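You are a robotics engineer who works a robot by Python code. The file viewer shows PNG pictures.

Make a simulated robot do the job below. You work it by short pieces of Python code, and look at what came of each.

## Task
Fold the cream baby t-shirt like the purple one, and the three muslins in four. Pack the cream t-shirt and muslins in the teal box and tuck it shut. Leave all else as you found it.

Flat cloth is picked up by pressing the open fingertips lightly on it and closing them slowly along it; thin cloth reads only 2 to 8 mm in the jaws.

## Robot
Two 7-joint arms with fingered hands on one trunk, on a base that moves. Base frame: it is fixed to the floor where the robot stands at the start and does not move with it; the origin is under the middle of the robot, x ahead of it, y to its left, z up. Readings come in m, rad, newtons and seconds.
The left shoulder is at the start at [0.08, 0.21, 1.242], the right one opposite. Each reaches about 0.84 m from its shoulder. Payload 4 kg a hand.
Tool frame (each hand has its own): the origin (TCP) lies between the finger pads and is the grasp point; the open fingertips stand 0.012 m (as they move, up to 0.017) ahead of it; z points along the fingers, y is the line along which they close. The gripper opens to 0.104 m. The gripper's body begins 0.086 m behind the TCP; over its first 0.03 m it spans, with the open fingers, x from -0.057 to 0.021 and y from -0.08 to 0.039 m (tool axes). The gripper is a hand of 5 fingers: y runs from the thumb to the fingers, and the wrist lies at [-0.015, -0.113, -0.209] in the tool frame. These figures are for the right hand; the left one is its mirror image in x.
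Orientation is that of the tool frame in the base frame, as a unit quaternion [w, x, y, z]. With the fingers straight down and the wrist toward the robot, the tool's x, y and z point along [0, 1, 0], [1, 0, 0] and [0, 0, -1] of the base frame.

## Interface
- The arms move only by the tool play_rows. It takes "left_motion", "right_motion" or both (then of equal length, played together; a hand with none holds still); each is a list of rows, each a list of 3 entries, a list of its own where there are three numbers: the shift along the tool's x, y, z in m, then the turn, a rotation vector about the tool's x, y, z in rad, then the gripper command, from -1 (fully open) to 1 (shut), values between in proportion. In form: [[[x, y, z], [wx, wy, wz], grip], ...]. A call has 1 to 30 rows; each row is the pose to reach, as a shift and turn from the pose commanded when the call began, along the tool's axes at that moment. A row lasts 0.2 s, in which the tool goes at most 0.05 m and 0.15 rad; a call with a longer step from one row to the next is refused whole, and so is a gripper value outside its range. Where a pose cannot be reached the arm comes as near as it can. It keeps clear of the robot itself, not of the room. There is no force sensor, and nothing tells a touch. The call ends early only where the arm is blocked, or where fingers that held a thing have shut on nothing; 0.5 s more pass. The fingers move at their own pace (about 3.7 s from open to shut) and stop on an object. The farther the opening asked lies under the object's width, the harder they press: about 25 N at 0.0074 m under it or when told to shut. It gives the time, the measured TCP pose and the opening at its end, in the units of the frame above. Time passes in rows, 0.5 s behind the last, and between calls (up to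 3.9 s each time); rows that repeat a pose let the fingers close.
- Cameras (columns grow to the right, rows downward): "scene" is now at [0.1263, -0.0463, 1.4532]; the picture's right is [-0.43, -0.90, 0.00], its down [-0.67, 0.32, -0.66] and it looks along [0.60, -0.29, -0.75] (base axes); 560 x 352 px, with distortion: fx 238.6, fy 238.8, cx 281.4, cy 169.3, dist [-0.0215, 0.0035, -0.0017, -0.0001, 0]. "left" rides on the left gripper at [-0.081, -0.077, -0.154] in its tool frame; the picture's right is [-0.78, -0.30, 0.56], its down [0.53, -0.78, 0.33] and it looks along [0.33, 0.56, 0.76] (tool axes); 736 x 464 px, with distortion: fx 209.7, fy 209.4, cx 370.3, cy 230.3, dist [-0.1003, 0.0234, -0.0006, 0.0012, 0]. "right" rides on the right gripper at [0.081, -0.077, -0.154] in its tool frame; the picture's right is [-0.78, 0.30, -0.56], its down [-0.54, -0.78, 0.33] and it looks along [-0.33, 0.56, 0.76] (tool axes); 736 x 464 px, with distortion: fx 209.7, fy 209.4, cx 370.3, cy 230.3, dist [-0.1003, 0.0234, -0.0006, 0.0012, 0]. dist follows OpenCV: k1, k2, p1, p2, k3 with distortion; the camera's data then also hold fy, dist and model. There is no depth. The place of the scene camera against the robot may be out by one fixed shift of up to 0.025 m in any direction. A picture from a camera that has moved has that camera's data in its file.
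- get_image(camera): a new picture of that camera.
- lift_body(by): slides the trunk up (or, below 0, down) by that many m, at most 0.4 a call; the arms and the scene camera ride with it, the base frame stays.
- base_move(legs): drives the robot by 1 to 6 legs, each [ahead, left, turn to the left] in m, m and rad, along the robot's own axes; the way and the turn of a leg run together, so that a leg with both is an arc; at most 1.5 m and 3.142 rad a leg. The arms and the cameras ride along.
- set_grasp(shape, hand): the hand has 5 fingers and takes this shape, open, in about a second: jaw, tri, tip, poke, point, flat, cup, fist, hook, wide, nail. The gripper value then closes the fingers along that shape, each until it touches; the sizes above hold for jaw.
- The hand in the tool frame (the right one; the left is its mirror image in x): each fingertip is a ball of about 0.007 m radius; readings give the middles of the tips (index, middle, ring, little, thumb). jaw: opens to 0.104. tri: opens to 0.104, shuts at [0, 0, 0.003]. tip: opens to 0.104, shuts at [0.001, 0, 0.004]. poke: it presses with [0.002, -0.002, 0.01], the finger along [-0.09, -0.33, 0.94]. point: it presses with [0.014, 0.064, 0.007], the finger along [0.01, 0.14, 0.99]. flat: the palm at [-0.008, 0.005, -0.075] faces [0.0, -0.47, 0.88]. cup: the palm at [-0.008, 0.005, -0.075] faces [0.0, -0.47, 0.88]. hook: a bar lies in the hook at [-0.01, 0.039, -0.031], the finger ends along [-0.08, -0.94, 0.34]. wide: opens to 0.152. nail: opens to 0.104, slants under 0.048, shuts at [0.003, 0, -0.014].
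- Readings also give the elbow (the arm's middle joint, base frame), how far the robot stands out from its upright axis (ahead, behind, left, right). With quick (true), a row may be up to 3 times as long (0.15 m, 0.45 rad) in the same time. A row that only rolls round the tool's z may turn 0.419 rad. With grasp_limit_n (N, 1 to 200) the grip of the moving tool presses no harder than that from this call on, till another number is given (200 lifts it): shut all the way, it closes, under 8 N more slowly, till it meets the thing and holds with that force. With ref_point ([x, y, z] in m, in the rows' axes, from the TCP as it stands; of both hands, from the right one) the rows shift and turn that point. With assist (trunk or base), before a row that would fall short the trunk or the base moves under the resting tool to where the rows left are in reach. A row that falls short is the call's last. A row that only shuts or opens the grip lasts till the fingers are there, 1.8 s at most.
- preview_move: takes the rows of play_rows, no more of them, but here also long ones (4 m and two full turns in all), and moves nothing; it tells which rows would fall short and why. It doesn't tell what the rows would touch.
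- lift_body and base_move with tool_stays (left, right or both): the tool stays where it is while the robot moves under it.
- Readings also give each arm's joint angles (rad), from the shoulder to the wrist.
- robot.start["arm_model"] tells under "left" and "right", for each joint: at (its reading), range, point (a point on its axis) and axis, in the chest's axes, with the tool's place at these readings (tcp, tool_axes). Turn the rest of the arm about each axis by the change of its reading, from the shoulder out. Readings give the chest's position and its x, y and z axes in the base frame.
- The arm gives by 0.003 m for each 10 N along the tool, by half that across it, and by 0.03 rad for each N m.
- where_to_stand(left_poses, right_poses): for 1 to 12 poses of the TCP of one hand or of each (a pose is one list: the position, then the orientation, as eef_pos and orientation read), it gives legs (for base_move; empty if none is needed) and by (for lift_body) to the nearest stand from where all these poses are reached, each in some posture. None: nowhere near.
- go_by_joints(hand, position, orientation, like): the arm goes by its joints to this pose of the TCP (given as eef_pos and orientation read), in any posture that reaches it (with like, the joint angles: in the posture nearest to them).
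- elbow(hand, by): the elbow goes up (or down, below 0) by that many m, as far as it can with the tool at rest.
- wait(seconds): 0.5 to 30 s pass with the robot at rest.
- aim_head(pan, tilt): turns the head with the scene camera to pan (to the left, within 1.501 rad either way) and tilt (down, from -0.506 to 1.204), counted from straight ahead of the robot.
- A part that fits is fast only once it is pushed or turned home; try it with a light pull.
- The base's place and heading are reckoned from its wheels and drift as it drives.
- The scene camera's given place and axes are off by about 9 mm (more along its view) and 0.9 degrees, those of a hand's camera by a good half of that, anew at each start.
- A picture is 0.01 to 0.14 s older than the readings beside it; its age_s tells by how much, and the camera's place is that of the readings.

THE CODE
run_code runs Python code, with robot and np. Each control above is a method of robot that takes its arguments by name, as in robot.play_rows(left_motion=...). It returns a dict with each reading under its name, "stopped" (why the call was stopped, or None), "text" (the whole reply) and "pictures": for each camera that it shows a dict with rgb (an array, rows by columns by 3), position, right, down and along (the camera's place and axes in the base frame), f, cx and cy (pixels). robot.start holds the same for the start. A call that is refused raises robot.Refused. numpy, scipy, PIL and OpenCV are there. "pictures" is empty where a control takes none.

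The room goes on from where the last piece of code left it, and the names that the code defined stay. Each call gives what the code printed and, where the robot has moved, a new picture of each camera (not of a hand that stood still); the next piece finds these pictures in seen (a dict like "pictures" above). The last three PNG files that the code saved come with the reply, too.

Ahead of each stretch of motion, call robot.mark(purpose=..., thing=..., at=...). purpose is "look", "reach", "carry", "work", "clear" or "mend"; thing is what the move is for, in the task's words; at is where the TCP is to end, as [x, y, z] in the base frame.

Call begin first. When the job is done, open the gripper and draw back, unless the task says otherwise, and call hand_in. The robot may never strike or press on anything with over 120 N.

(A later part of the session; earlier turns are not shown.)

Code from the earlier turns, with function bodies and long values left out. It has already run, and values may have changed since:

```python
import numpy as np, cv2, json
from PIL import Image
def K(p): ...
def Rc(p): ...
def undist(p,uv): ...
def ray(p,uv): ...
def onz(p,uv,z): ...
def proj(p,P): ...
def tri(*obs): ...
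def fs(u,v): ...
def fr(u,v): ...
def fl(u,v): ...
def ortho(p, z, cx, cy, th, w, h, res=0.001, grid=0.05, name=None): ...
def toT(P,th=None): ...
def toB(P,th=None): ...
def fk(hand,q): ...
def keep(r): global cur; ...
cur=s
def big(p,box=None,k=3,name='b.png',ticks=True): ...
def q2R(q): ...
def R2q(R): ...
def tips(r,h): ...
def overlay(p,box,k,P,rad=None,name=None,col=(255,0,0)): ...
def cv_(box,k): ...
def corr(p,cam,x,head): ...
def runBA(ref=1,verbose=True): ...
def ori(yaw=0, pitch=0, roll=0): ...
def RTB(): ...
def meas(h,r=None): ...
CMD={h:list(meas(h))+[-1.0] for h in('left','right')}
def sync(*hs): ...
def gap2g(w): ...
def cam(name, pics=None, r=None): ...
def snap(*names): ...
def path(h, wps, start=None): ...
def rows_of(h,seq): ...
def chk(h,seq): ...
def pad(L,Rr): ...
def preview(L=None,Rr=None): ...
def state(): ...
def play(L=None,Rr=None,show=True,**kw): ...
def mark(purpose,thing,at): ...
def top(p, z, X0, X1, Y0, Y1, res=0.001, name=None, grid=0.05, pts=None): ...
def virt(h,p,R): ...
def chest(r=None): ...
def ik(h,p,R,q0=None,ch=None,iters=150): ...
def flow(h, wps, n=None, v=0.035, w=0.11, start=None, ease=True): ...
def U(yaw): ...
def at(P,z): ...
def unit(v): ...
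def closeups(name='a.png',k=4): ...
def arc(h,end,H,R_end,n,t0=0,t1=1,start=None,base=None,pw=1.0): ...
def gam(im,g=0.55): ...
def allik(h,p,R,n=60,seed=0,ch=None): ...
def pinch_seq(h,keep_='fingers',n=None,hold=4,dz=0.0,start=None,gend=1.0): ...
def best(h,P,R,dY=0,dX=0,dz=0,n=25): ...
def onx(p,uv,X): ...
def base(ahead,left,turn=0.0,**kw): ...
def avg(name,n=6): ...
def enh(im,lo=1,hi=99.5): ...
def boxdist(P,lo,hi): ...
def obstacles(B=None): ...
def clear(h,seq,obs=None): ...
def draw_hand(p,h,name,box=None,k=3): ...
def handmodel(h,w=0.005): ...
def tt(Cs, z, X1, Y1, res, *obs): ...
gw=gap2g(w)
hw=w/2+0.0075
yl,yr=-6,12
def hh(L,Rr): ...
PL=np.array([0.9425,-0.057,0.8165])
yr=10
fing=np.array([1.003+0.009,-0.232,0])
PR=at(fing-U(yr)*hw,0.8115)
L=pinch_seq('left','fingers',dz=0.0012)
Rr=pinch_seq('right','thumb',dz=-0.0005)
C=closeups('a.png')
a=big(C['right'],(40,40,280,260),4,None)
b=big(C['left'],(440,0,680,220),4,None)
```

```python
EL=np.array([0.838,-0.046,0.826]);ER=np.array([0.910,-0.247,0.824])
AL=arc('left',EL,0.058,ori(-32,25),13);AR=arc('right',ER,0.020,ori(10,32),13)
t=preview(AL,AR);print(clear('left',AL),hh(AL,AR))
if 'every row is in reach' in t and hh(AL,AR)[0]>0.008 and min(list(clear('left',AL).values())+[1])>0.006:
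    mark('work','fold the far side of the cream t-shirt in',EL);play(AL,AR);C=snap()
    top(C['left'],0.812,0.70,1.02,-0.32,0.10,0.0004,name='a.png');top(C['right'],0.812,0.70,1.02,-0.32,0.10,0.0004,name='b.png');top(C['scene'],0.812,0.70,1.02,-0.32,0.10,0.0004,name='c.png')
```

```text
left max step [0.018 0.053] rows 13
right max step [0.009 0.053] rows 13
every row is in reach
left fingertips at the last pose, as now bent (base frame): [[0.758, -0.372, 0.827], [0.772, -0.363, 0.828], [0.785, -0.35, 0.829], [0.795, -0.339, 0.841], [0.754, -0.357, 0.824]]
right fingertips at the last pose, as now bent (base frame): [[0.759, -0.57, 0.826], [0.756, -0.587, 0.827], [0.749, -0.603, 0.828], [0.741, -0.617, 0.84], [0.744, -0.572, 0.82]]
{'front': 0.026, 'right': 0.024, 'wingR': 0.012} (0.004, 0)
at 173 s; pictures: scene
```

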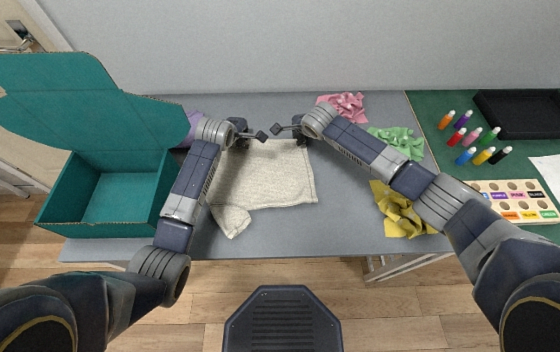

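```python
AL=arc('left',EL,0.058,ori(-28,18),13);AR=arc('right',ER,0.020,ori(12,32),13)
t=preview(AL,AR);print(clear('left',AL),hh(AL[2:],AR[2:]))
if 'every row is in reach' in t and hh(AL[2:],AR[2:])[0]>0.005 and min(list(clear('left',AL).values())+[1])>0.006:
    mark('work','fold the far side of the cream t-shirt in',EL);play(AL,AR);C=snap()
    top(C['left'],0.812,0.70,1.02,-0.32,0.10,0.0004,name='a.png');top(C['right'],0.812,0.70,1.02,-0.32,0.10,0.0004,name='b.png');top(C['scene'],0.812,0.70,1.02,-0.32,0.10,0.0004,name='c.png')
```

```text
left max step [0.018 0.041] rows 13
right max step [0.009 0.053] rows 13
every row is in reach
left fingertips at the last pose, as now bent (base frame): [[0.759, -0.372, 0.826], [0.773, -0.362, 0.826], [0.784, -0.349, 0.828], [0.794, -0.338, 0.841], [0.754, -0.357, 0.824]]
right fingertips at the last pose, as now bent (base frame): [[0.759, -0.57, 0.826], [0.756, -0.587, 0.827], [0.75, -0.603, 0.828], [0.743, -0.617, 0.84], [0.743, -0.572, 0.82]]
{'wingR': 0.013} (0.02, 0)
left T [ 0.8375 -0.0453  0.8261] err mm [-0.5  0.7  0.1] rot [ 0.004 -0.003 -0.002] gap 0.0112 q [0.37, -0.08, -0.262, 1.74, 0.604, -0.897, -0.789] elb [0.4  0.02 0.94]
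right T [ 0.9105 -0.2461  0.8236] err mm [ 0.5  0.9 -0.4] rot [-0.003  0.001  0.004] gap 0.0059 q [1.021, 0.195, -1.546, 1.48, -0.576, -0.398, 0.84] elb [ 0.45 -0.45  0.95]
t 176.4 chest [ 0.3584 -0.1807  1.2413]
at 177 s; pictures: scene, right, left, a.png, b.png, c.png
```

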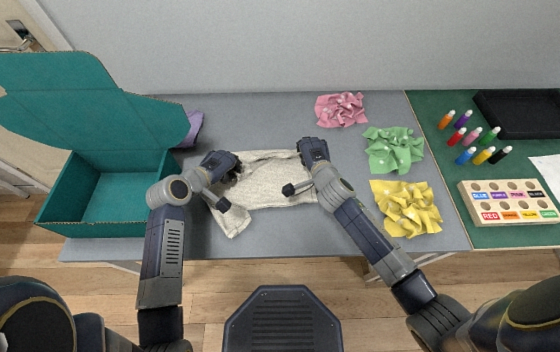

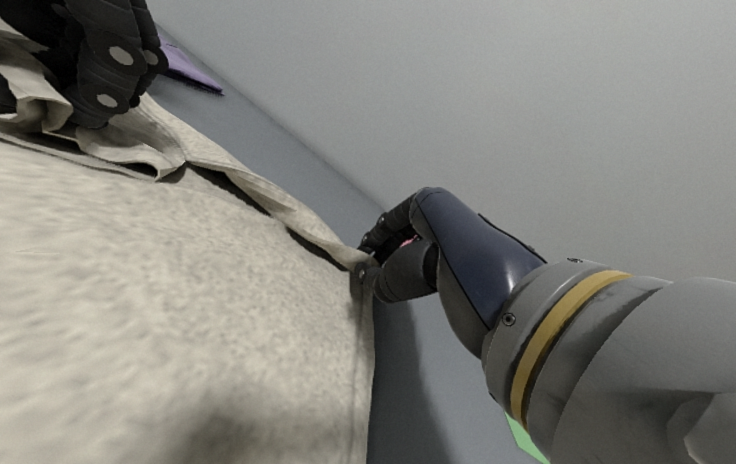

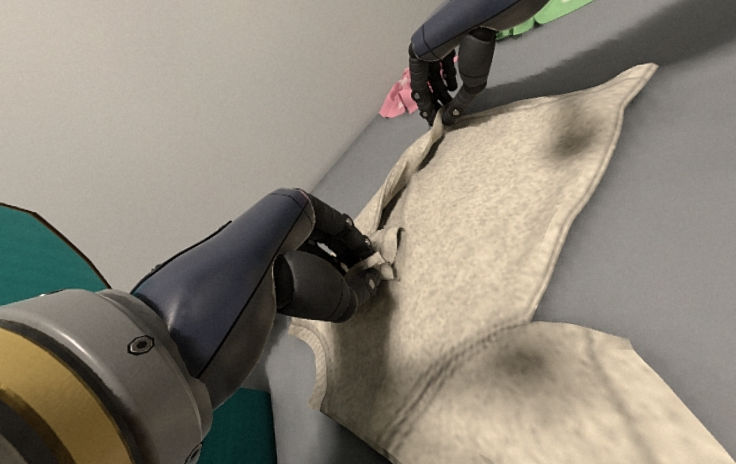

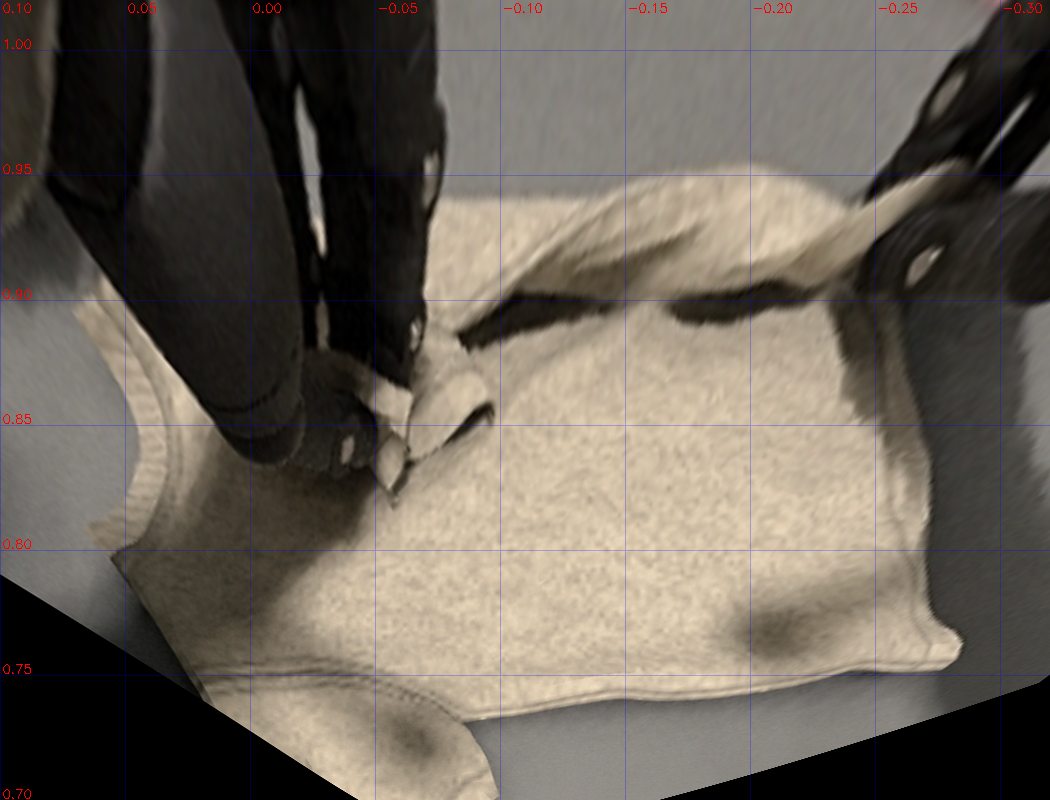

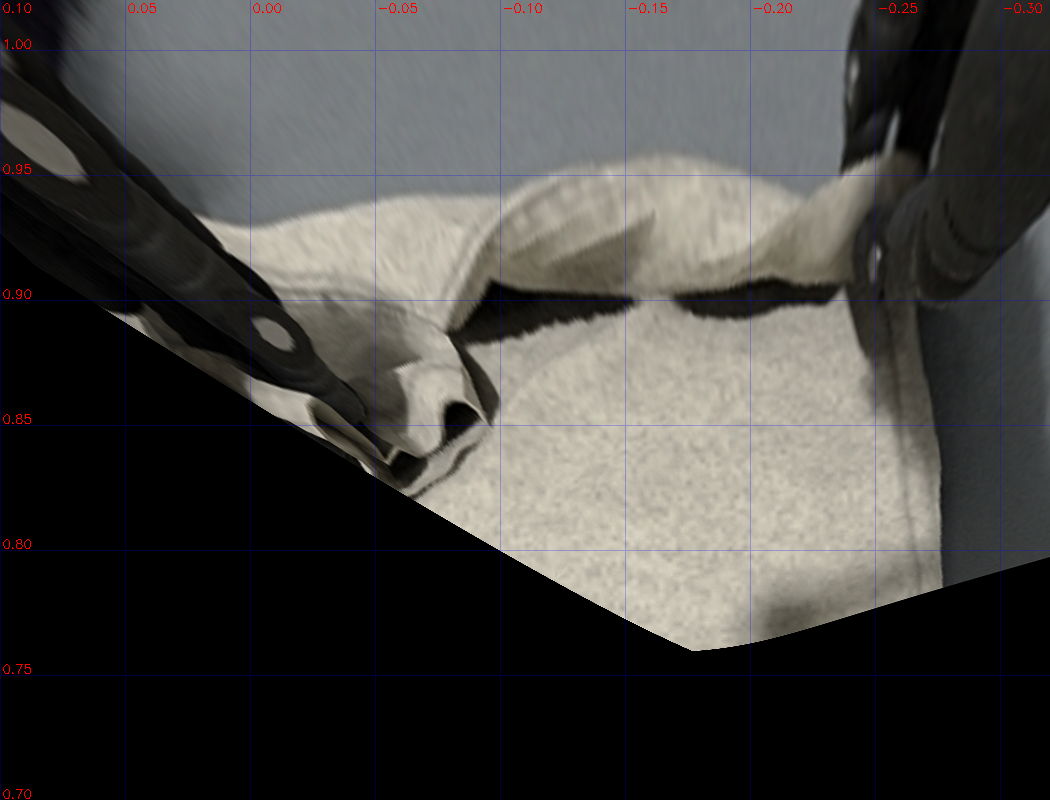

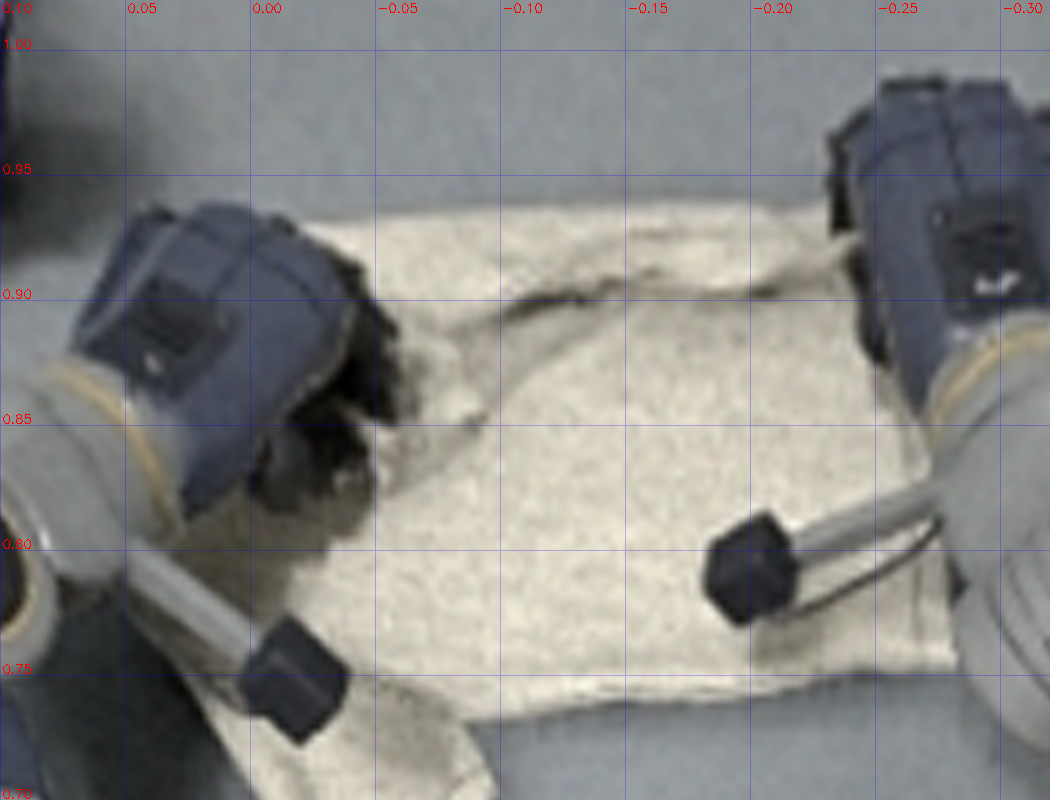

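```python
g24=gap2g(0.024)
Rr=path('right',[([0.913,-0.247,0.8235],ori(12,10),g24,4),([0.915,-0.245,0.8235],ori(12,2),None,2),([0.885,-0.215,0.8235],ori(14,0),None,3),([0.850,-0.195,0.8245],ori(18,0),None,3)])
L=path('left',[([0.838,-0.046,0.826],ori(-28,6),g24,4),([0.838,-0.046,0.825],ori(-28,2),None,2),([0.815,-0.036,0.825],ori(-28,0),None,3),([0.792,-0.026,0.826],ori(-24,0),None,3)])
w=0.037;gw=gap2g(w);hw=w/2+0.0075
yl,yr=12,22
PL=at(np.array([0.664,-0.072,0])+U(yl)*hw,0.811);PR=at(np.array([0.742,-0.262,0])+U(yr)*hw,0.811)
L+=flow('left',[([0.775,-0.022,0.855],ori(-18,0),None),(PL+[0,0,0.035],ori(yl,4,-4),gw)],n=9,start=L[-1])
Rr+=flow('right',[([0.835,-0.205,0.855],ori(20,0),None),(PR+[0,0,0.035],ori(yr,4,4),gw)],n=9,start=Rr[-1])
t=preview(L,Rr);print(clear('left',L),hh(L,Rr))
if 'every row is in reach' in t and hh(L,Rr)[0]>0.005 and min(list(clear('left',L).values())+[1])>0.006:
    mark('work','stroke the far side of the cream t-shirt flat',L[11][0]);play(L,Rr);C=snap()
    top(C['left'],0.810,0.62,1.02,-0.32,0.10,0.0004,name='a.png');top(C['right'],0.810,0.62,1.02,-0.32,0.10,0.0004,name='b.png');top(C['scene'],0.810,0.62,1.02,-0.32,0.10,0.0004,name='c.png')
```

```text
left max step [0.019 0.086] rows 21
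right max step [0.016 0.096] rows 21
every row is in reach
left fingertips at the last pose, as now bent (base frame): [[0.62, -0.331, 0.844], [0.624, -0.314, 0.843], [0.625, -0.297, 0.843], [0.628, -0.282, 0.855], [0.607, -0.323, 0.846]]
right fingertips at the last pose, as now bent (base frame): [[0.622, -0.518, 0.843], [0.622, -0.535, 0.842], [0.618, -0.552, 0.844], [0.619, -0.568, 0.855], [0.608, -0.523, 0.844]]
{'wingR': 0.029} (0.031, 20)
left T [ 0.6888 -0.0661  0.8461] err mm [-0.7  0.5  0.1] rot [-0.003  0.001  0.   ] gap 0.0372 q [0.372, -0.613, -0.628, 2.161, -0.567, -0.949, 0.443] elb [ 0.26 -0.03  1.01]
right T [ 0.7659 -0.2516  0.8456] err mm [-0.2  0.6 -0.4] rot [ 0.001 -0.    -0.002] gap 0.0366 q [1.229, 0.578, -1.969, 1.948, 0.232, -1.023, 0.567] elb [ 0.47 -0.56  1.  ]
t 181.8 chest [ 0.3576 -0.1816  1.2418]
at 182 s; pictures: scene, right, left, a.png, b.png, c.png
```

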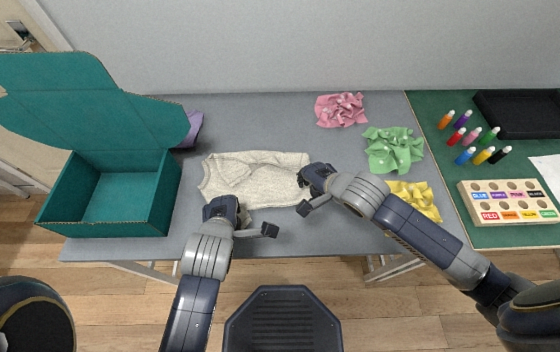

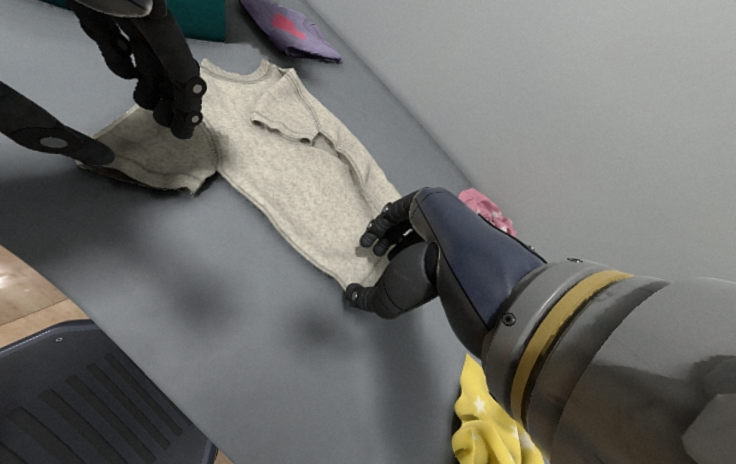

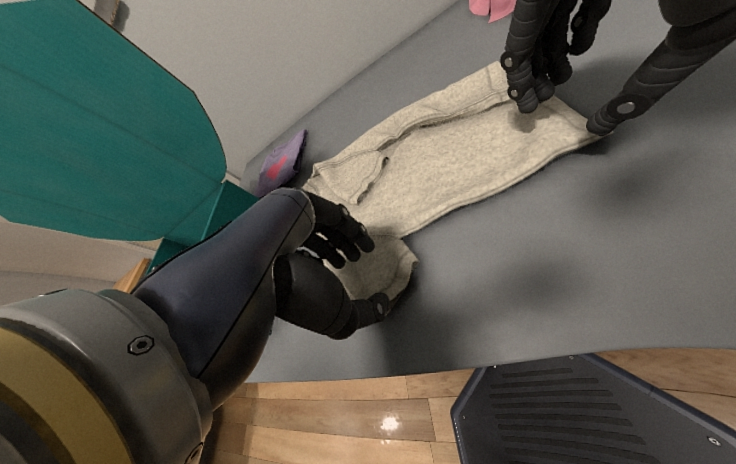

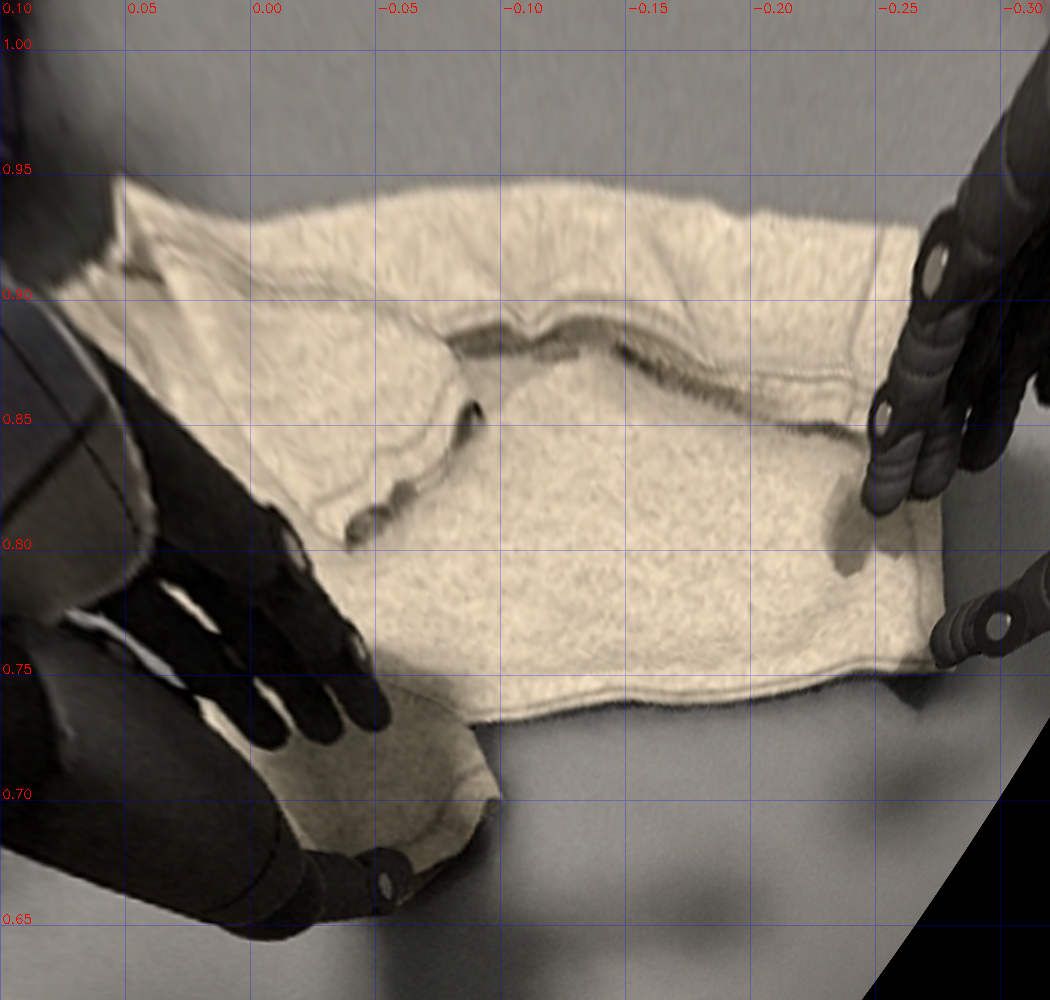

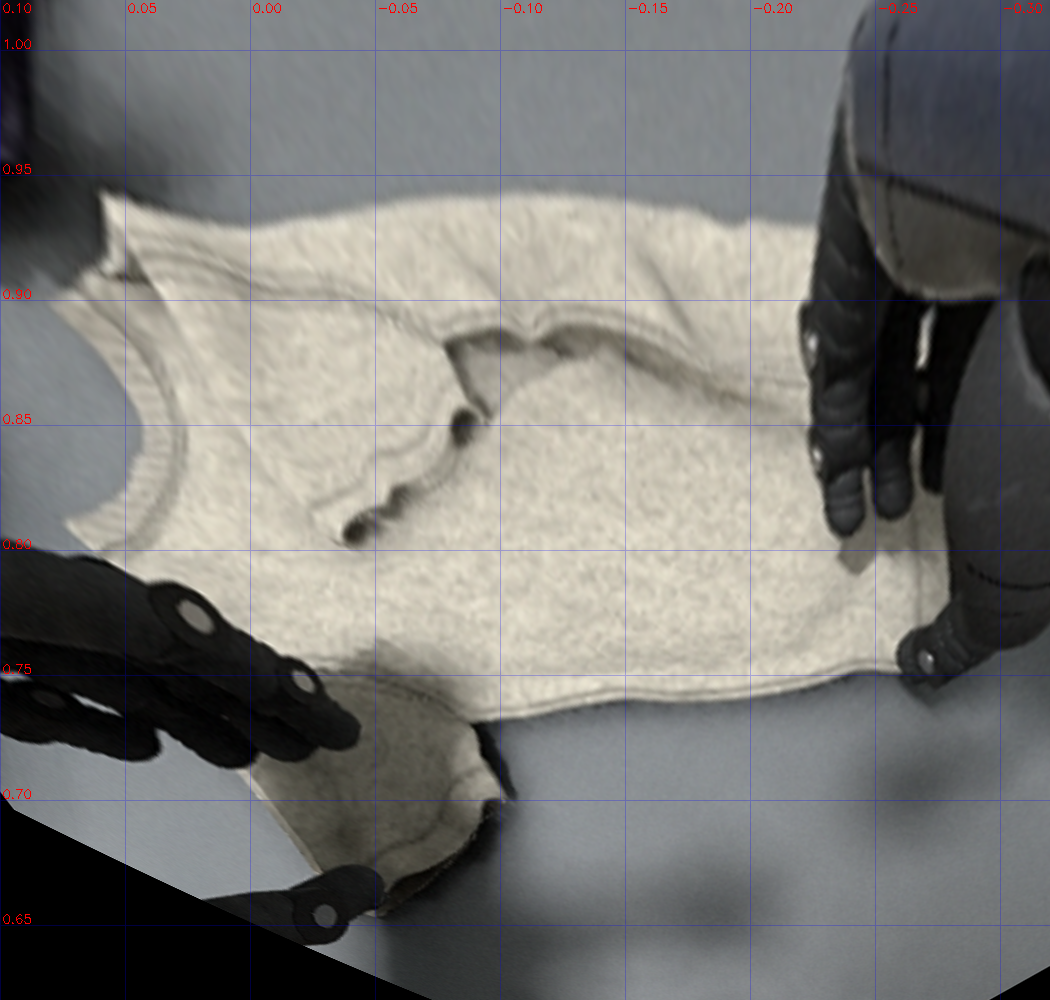

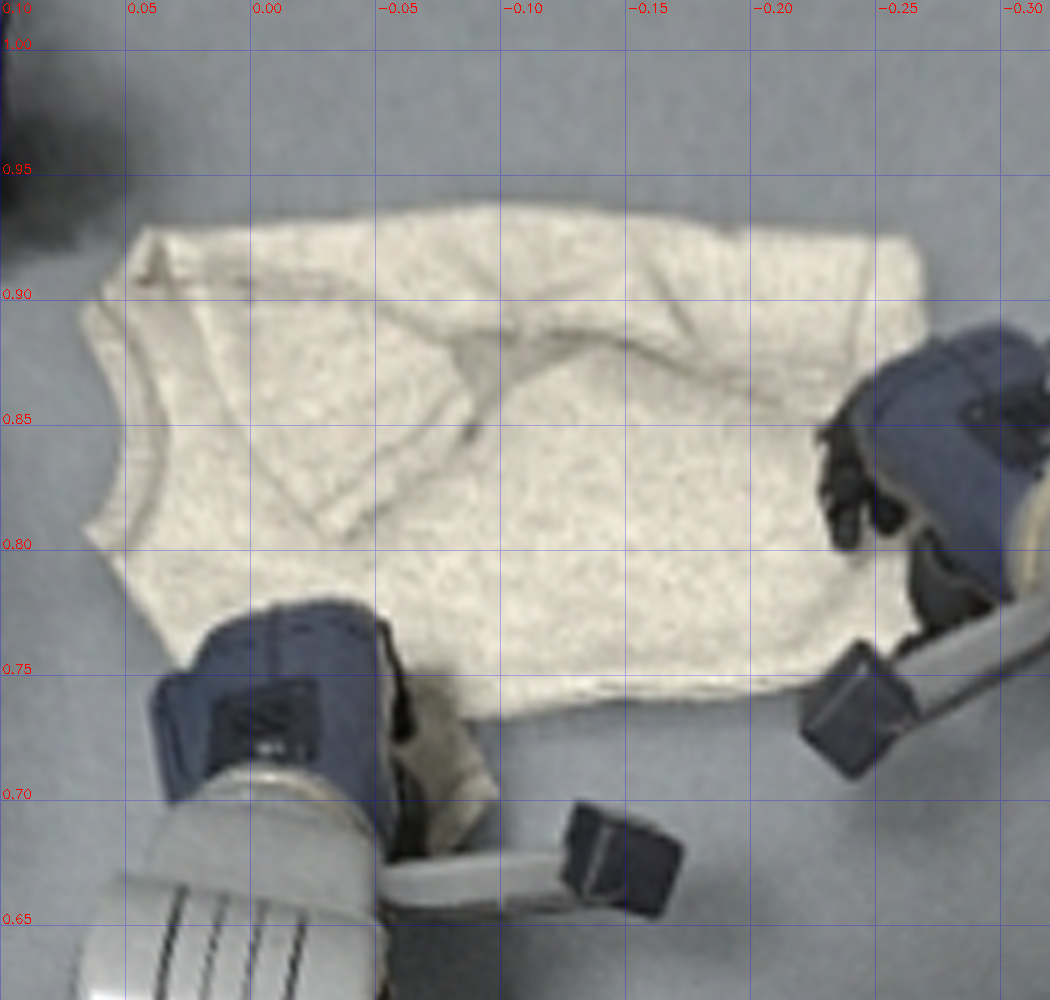

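```python
yr=18
PL=at(np.array([0.662,-0.072,0])+U(yl)*hw,0.8118);PR=at(np.array([0.741,-0.258,0])+U(yr)*hw,0.8115)
L=flow('left',[(PL,ori(yl,4,-4),gw)],n=4);Rr=flow('right',[(PR,ori(yr,4,4),gw)],n=4)
L+=pinch_seq('left','fingers',dz=0.001,start=L[-1]);Rr+=pinch_seq('right','fingers',dz=0.001,start=Rr[-1])
print(hh(L,Rr))
mark('reach','cream t-shirt, near cuff and hem corner',PL);play(L[:4],Rr[:4])
mark('work','pinch the near side of the cream t-shirt',L[-1][0]);play(L[4:],Rr[4:],grasp_limit_n=8)
C=closeups('a.png')
a=big(C['right'],(40,40,280,260),4,None);b=big(C['left'],(470,20,710,240),4,None);Image.fromarray(np.hstack([a,b])).save('b.png')
```

```text
(0.023, 12)
left T [ 0.687  -0.0658  0.8135] err mm [-0.4  0.7  1.7] rot [-0.006 -0.001 -0.003] gap 0.0378 q [0.361, -0.627, -0.567, 2.063, -0.56, -0.827, 0.473] elb [ 0.26 -0.03  1.01]
right T [ 0.7653 -0.2497  0.8137] err mm [-0.4  0.3  2.2] rot [-0.002  0.002 -0.003] gap 0.0369 q [1.288, 0.515, -2.065, 1.866, 0.098, -0.958, 0.654] elb [ 0.46 -0.55  0.99]
t 183.0 chest [ 0.3565 -0.1817  1.242 ]
left T [ 0.7037 -0.0622  0.8125] err mm [-0.8  0.7 -0.3] rot [-0.003  0.001  0.   ] gap 0.0121 q [0.379, -0.557, -0.578, 2.039, -0.524, -0.867, 0.457] elb [ 0.27 -0.02  1.  ]
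right T [ 0.7824 -0.2442  0.8123] err mm [ 0.   0.4 -0.2] rot [-0.002  0.002 -0.003] gap 0.0136 q [1.197, 0.483, -1.951, 1.815, 0.122, -0.965, 0.611] elb [ 0.47 -0.53  0.98]
t 185.9 chest [ 0.3577 -0.1814  1.2418]
at 186 s; pictures: scene, right, left, a.png, b.png
```

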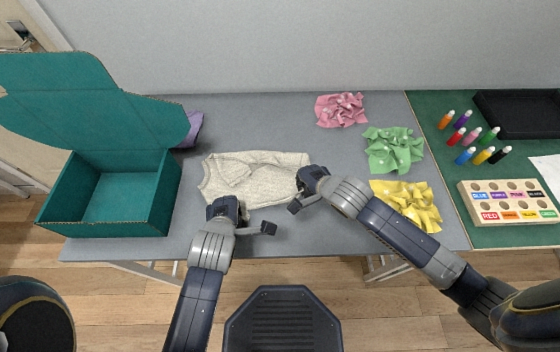

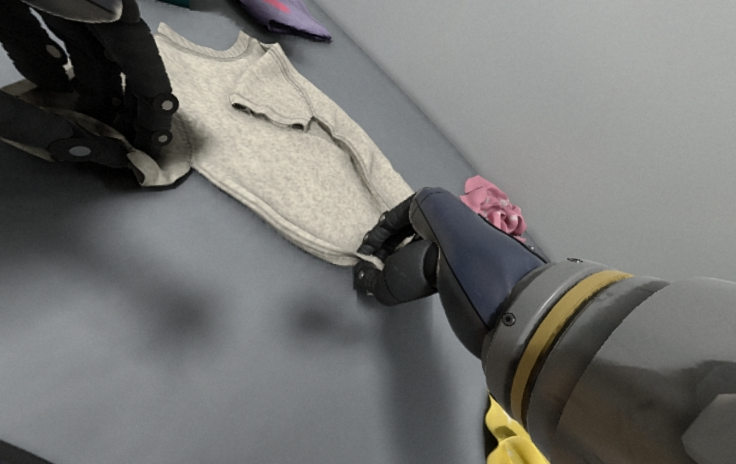

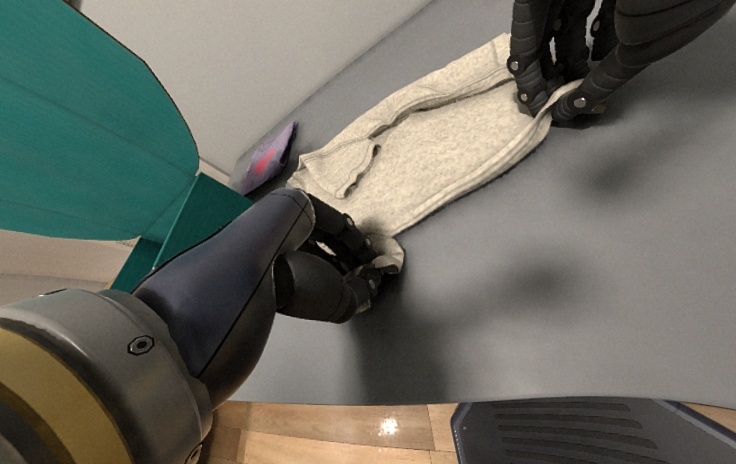

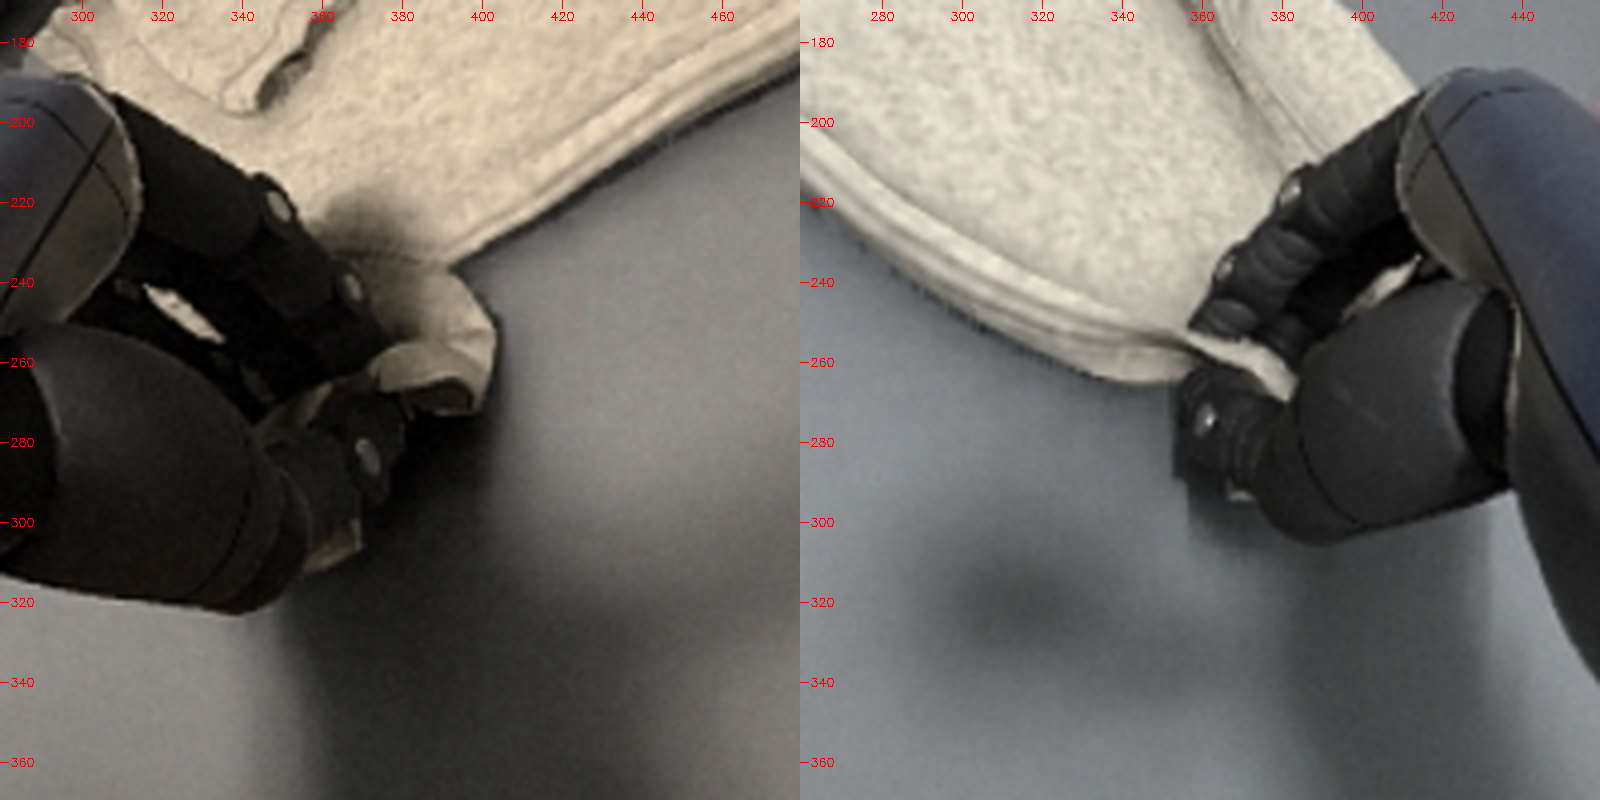

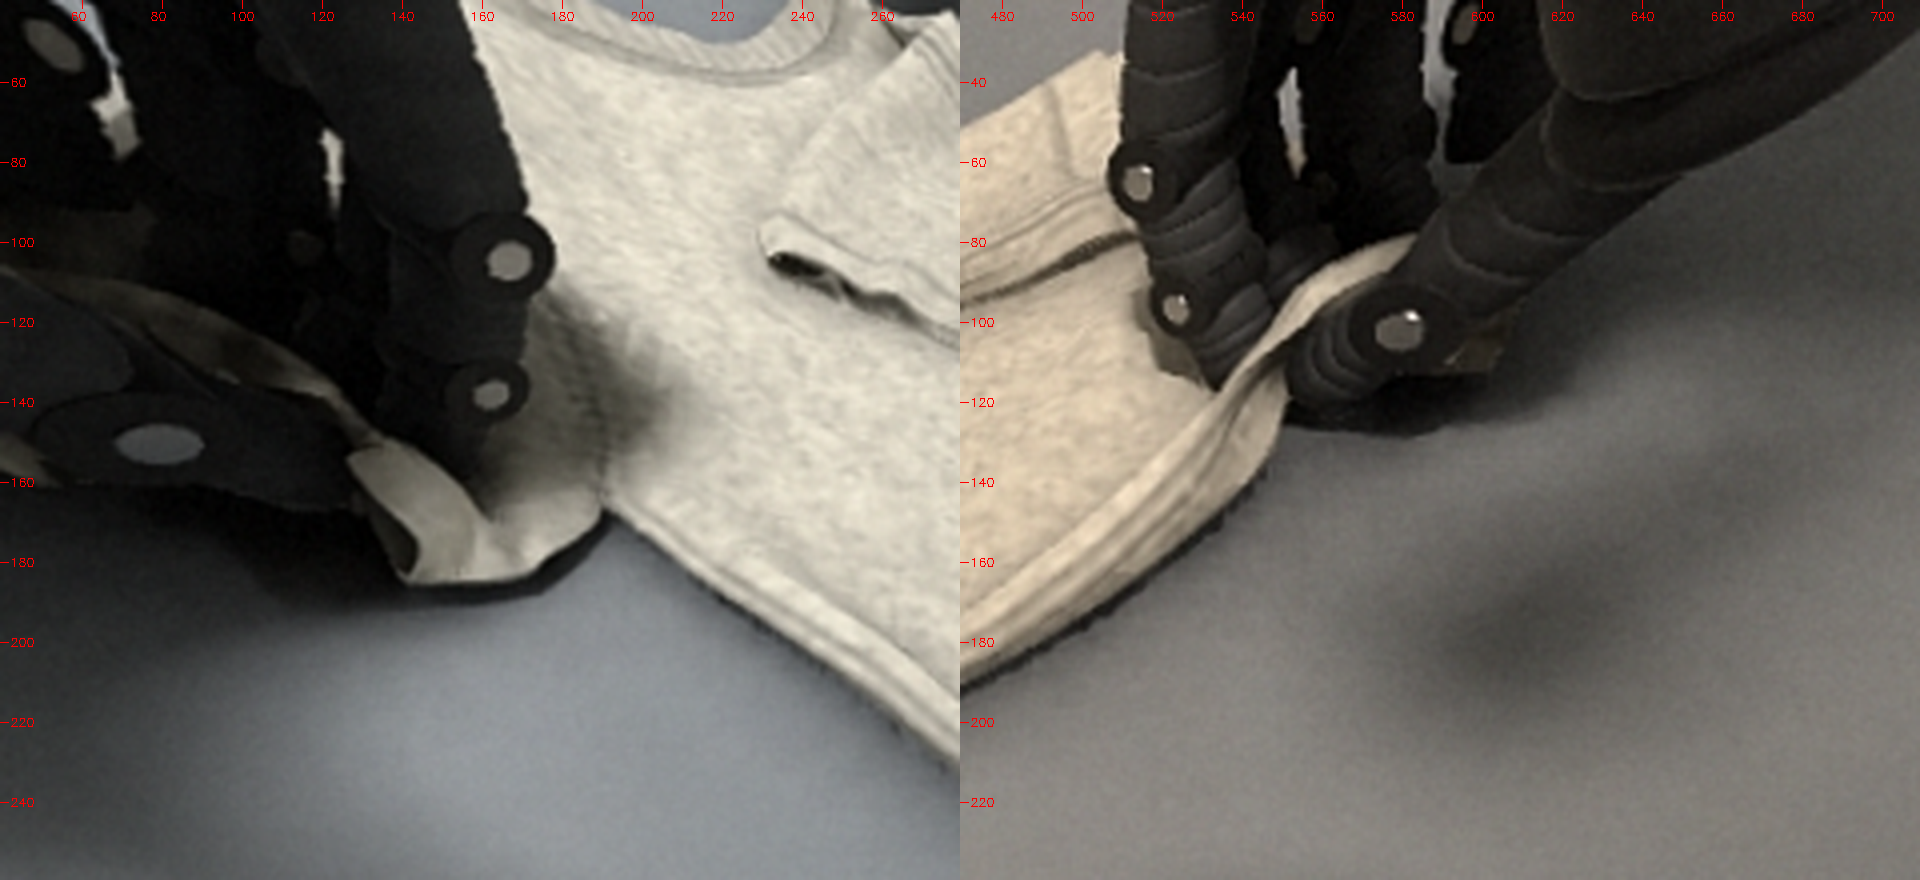

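```python
EL=np.array([0.856,-0.054,0.836]);ER=np.array([0.811,-0.243,0.824])
AL=arc('left',EL,0.056,ori(-8,-18,0),14);AR=[tuple(CMD['right'])]*2+arc('right',ER,0.012,ori(16,-14,4),12)
t=preview(AL,AR);print(clear('left',AL),hh(AL,AR))
if 'every row is in reach' in t and hh(AL,AR)[0]>0.005 and min(list(clear('left',AL).values())+[1])>0.006:
    mark('work','fold the near side of the cream t-shirt in',EL);play(AL,AR);C=snap()
    top(C['left'],0.812,0.70,1.02,-0.32,0.10,0.0004,name='a.png');top(C['right'],0.812,0.70,1.02,-0.32,0.10,0.0004,name='b.png');top(C['scene'],0.812,0.70,1.02,-0.32,0.10,0.0004,name='c.png')
```

```text
left max step [0.021 0.045] rows 14
right max step [0.005 0.031] rows 14
every row is in reach
left fingertips at the last pose, as now bent (base frame): [[0.775, -0.384, 0.83], [0.784, -0.37, 0.83], [0.792, -0.354, 0.833], [0.804, -0.345, 0.844], [0.766, -0.373, 0.838]]
right fingertips at the last pose, as now bent (base frame): [[0.667, -0.528, 0.819], [0.667, -0.544, 0.817], [0.663, -0.561, 0.819], [0.666, -0.577, 0.83], [0.653, -0.531, 0.825]]
{'wingR': 0.03} (0.023, 0)
left T [ 0.856  -0.0535  0.8359] err mm [ 0.   0.5 -0.1] rot [-0.004 -0.003  0.001] gap 0.0115 q [0.349, 0.485, -0.703, 1.484, 0.237, -1.522, 0.244] elb [0.55 0.08 0.97]
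right T [ 0.811  -0.2428  0.824 ] err mm [0.  0.2 0. ] rot [-0.006 -0.002  0.001] gap 0.0056 q [0.627, 0.641, -1.403, 1.606, 0.469, -1.318, 0.585] elb [ 0.57 -0.51  1.  ]
t 189.3 chest [ 0.3595 -0.181   1.2422]
at 189 s; pictures: scene, right, left, a.png, b.png, c.png
```

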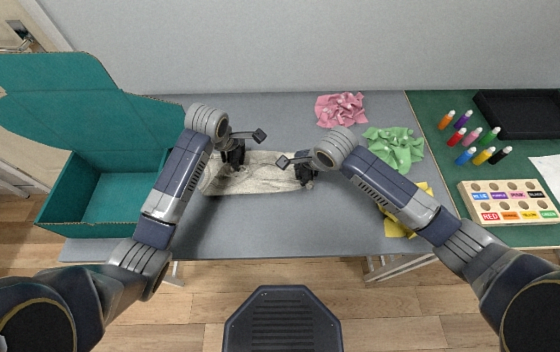

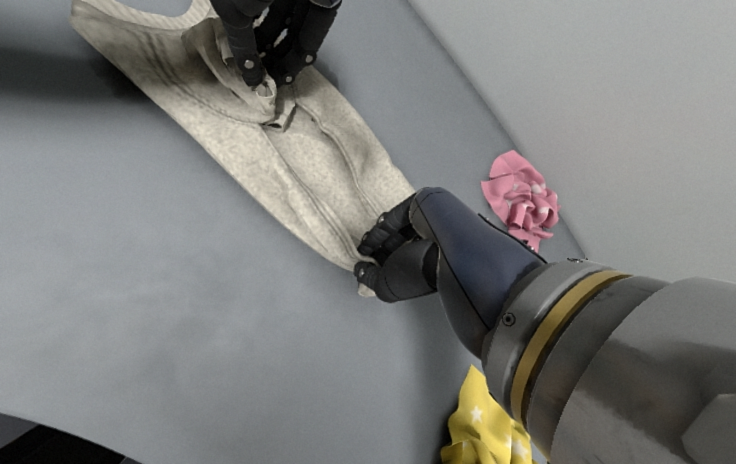

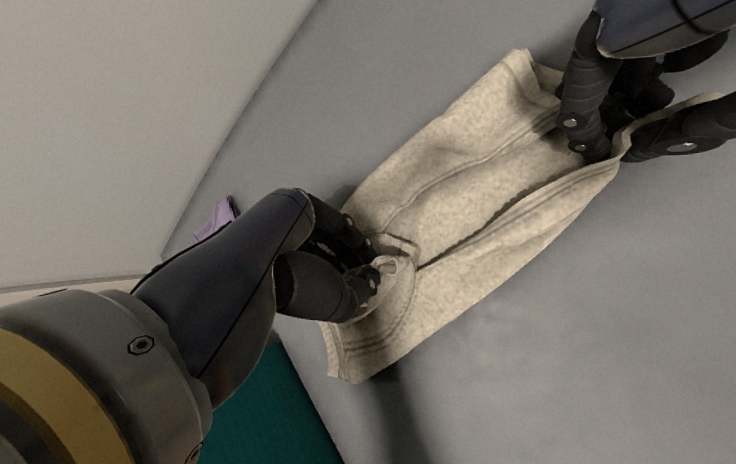

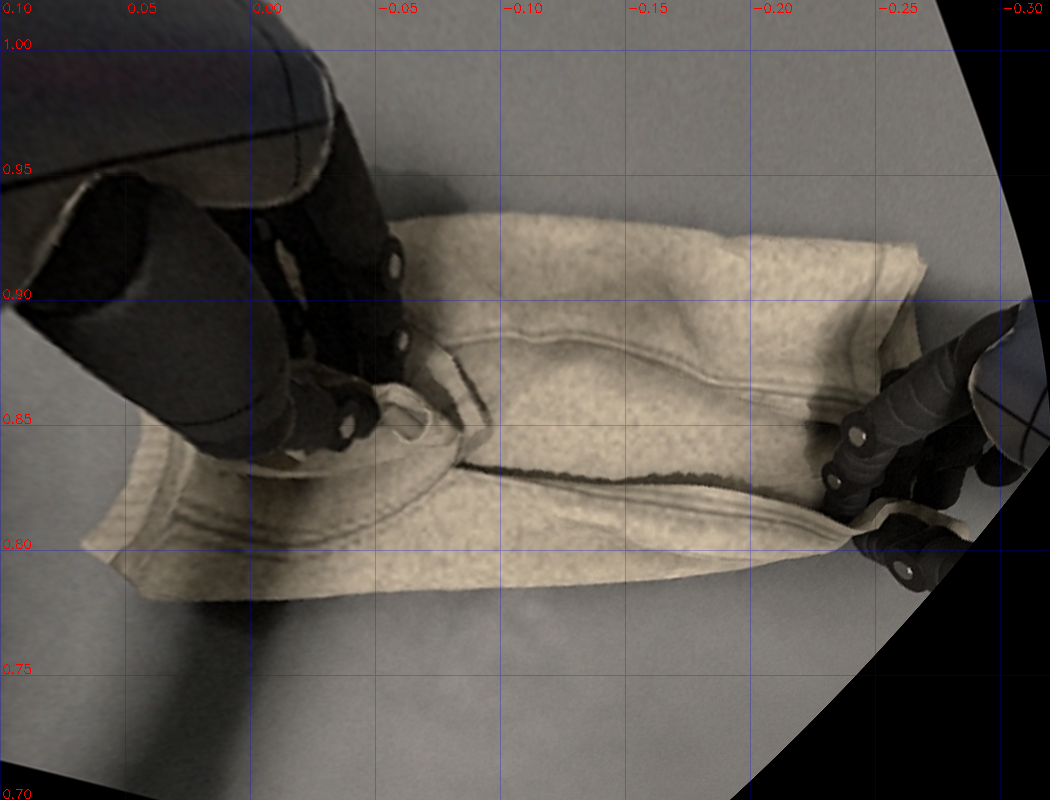

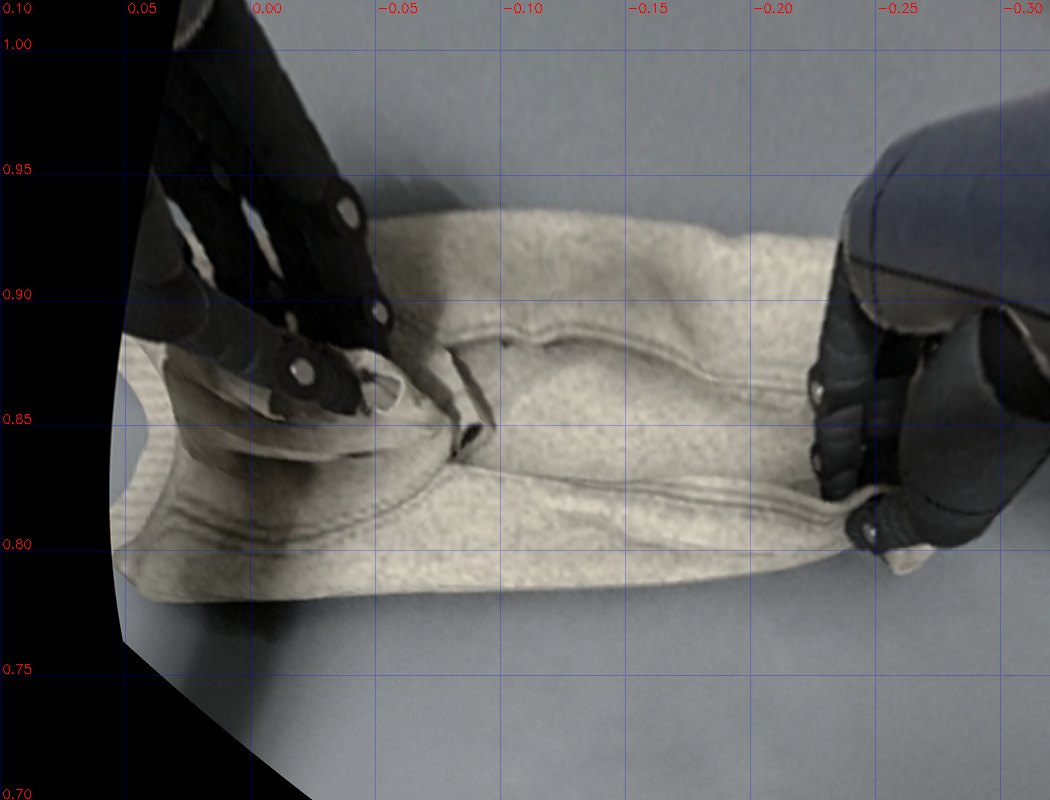

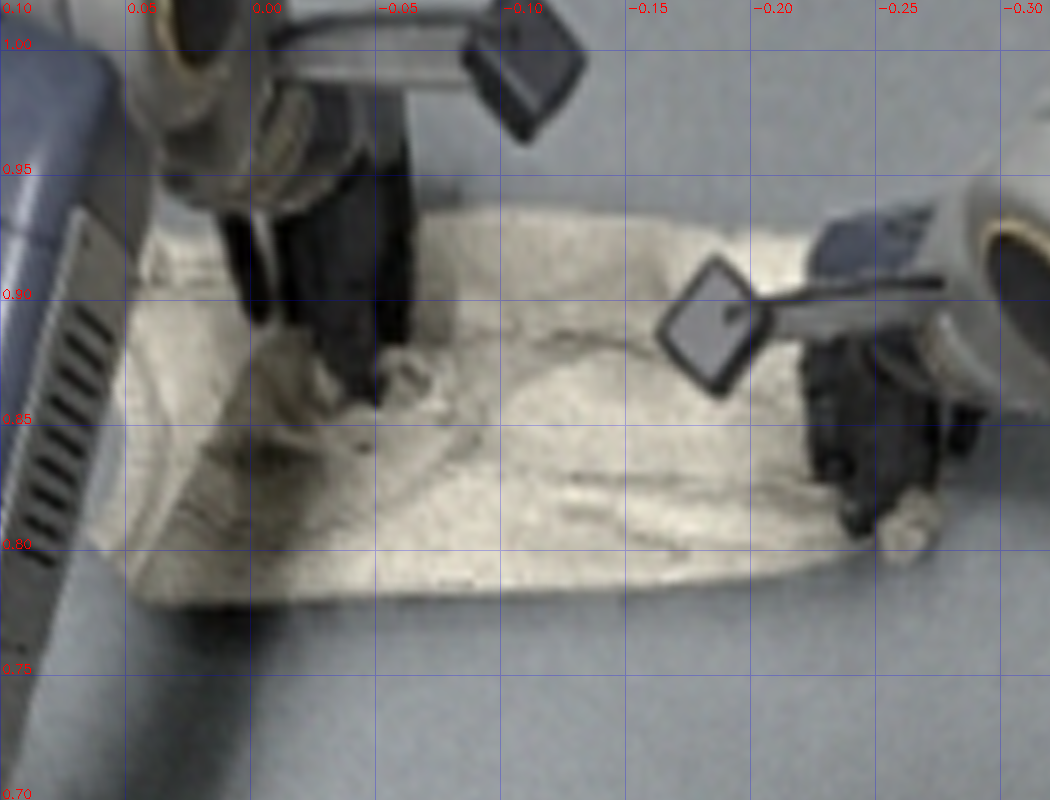

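```python
g22=gap2g(0.022)
Rr=path('right',[([0.806,-0.246,0.823],ori(14,6,2),g22,4),([0.807,-0.252,0.823],None,None,1),([0.858,-0.256,0.826],ori(14,12,2),None,5)])
L=path('left',[([0.854,-0.052,0.835],ori(-8,4,0),g22,4),([0.856,-0.048,0.834],None,None,1),([0.912,-0.036,0.835],ori(-8,12,0),None,5)])
Rr+=flow('right',[([0.868,-0.275,0.875],ori(24,8),gap2g(0.036))],n=4,start=Rr[-1])
L+=flow('left',[([0.905,-0.040,0.885],ori(-12,8),gap2g(0.036))],n=4,start=L[-1])
t=preview(L,Rr);print(clear('left',L),hh(L,Rr))
if 'every row is in reach' in t and hh(L,Rr)[0]>0.005 and min(list(clear('left',L).values())+[1])>0.006:
    mark('work','stroke the near side of the cream t-shirt flat',L[9][0]);play(L,Rr);C=snap()
    top(C['left'],0.812,0.70,1.02,-0.32,0.10,0.0004,name='a.png');top(C['right'],0.812,0.70,1.02,-0.32,0.10,0.0004,name='b.png');top(C['scene'],0.812,0.70,1.02,-0.32,0.10,0.0004,name='c.png')
```

```text
left max step [0.015 0.096] rows 14
right max step [0.016 0.088] rows 14
every row is in reach
left fingertips at the last pose, as now bent (base frame): [[0.826, -0.391, 0.883], [0.836, -0.377, 0.884], [0.844, -0.362, 0.885], [0.852, -0.349, 0.898], [0.817, -0.379, 0.884]]
right fingertips at the last pose, as now bent (base frame): [[0.708, -0.578, 0.873], [0.707, -0.595, 0.873], [0.704, -0.612, 0.875], [0.704, -0.627, 0.887], [0.694, -0.583, 0.873]]
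{'wingR': 0.007} (0.042, 0)
left T [ 0.9044 -0.0393  0.8858] err mm [-0.6  0.7  0.8] rot [-0.001  0.005  0.001] gap 0.036 q [0.494, 0.321, -0.688, 1.691, 0.178, -1.147, 0.042] elb [0.5  0.08 0.95]
right T [ 0.868  -0.2743  0.8749] err mm [-0.   0.7 -0.1] rot [-0.008  0.003  0.001] gap 0.035 q [0.92, 0.714, -1.583, 1.738, 0.421, -0.946, 0.426] elb [ 0.54 -0.56  1.02]
t 192.6 chest [ 0.3592 -0.1813  1.2424]
at 193 s; pictures: scene, right, left, a.png, b.png, c.png
```

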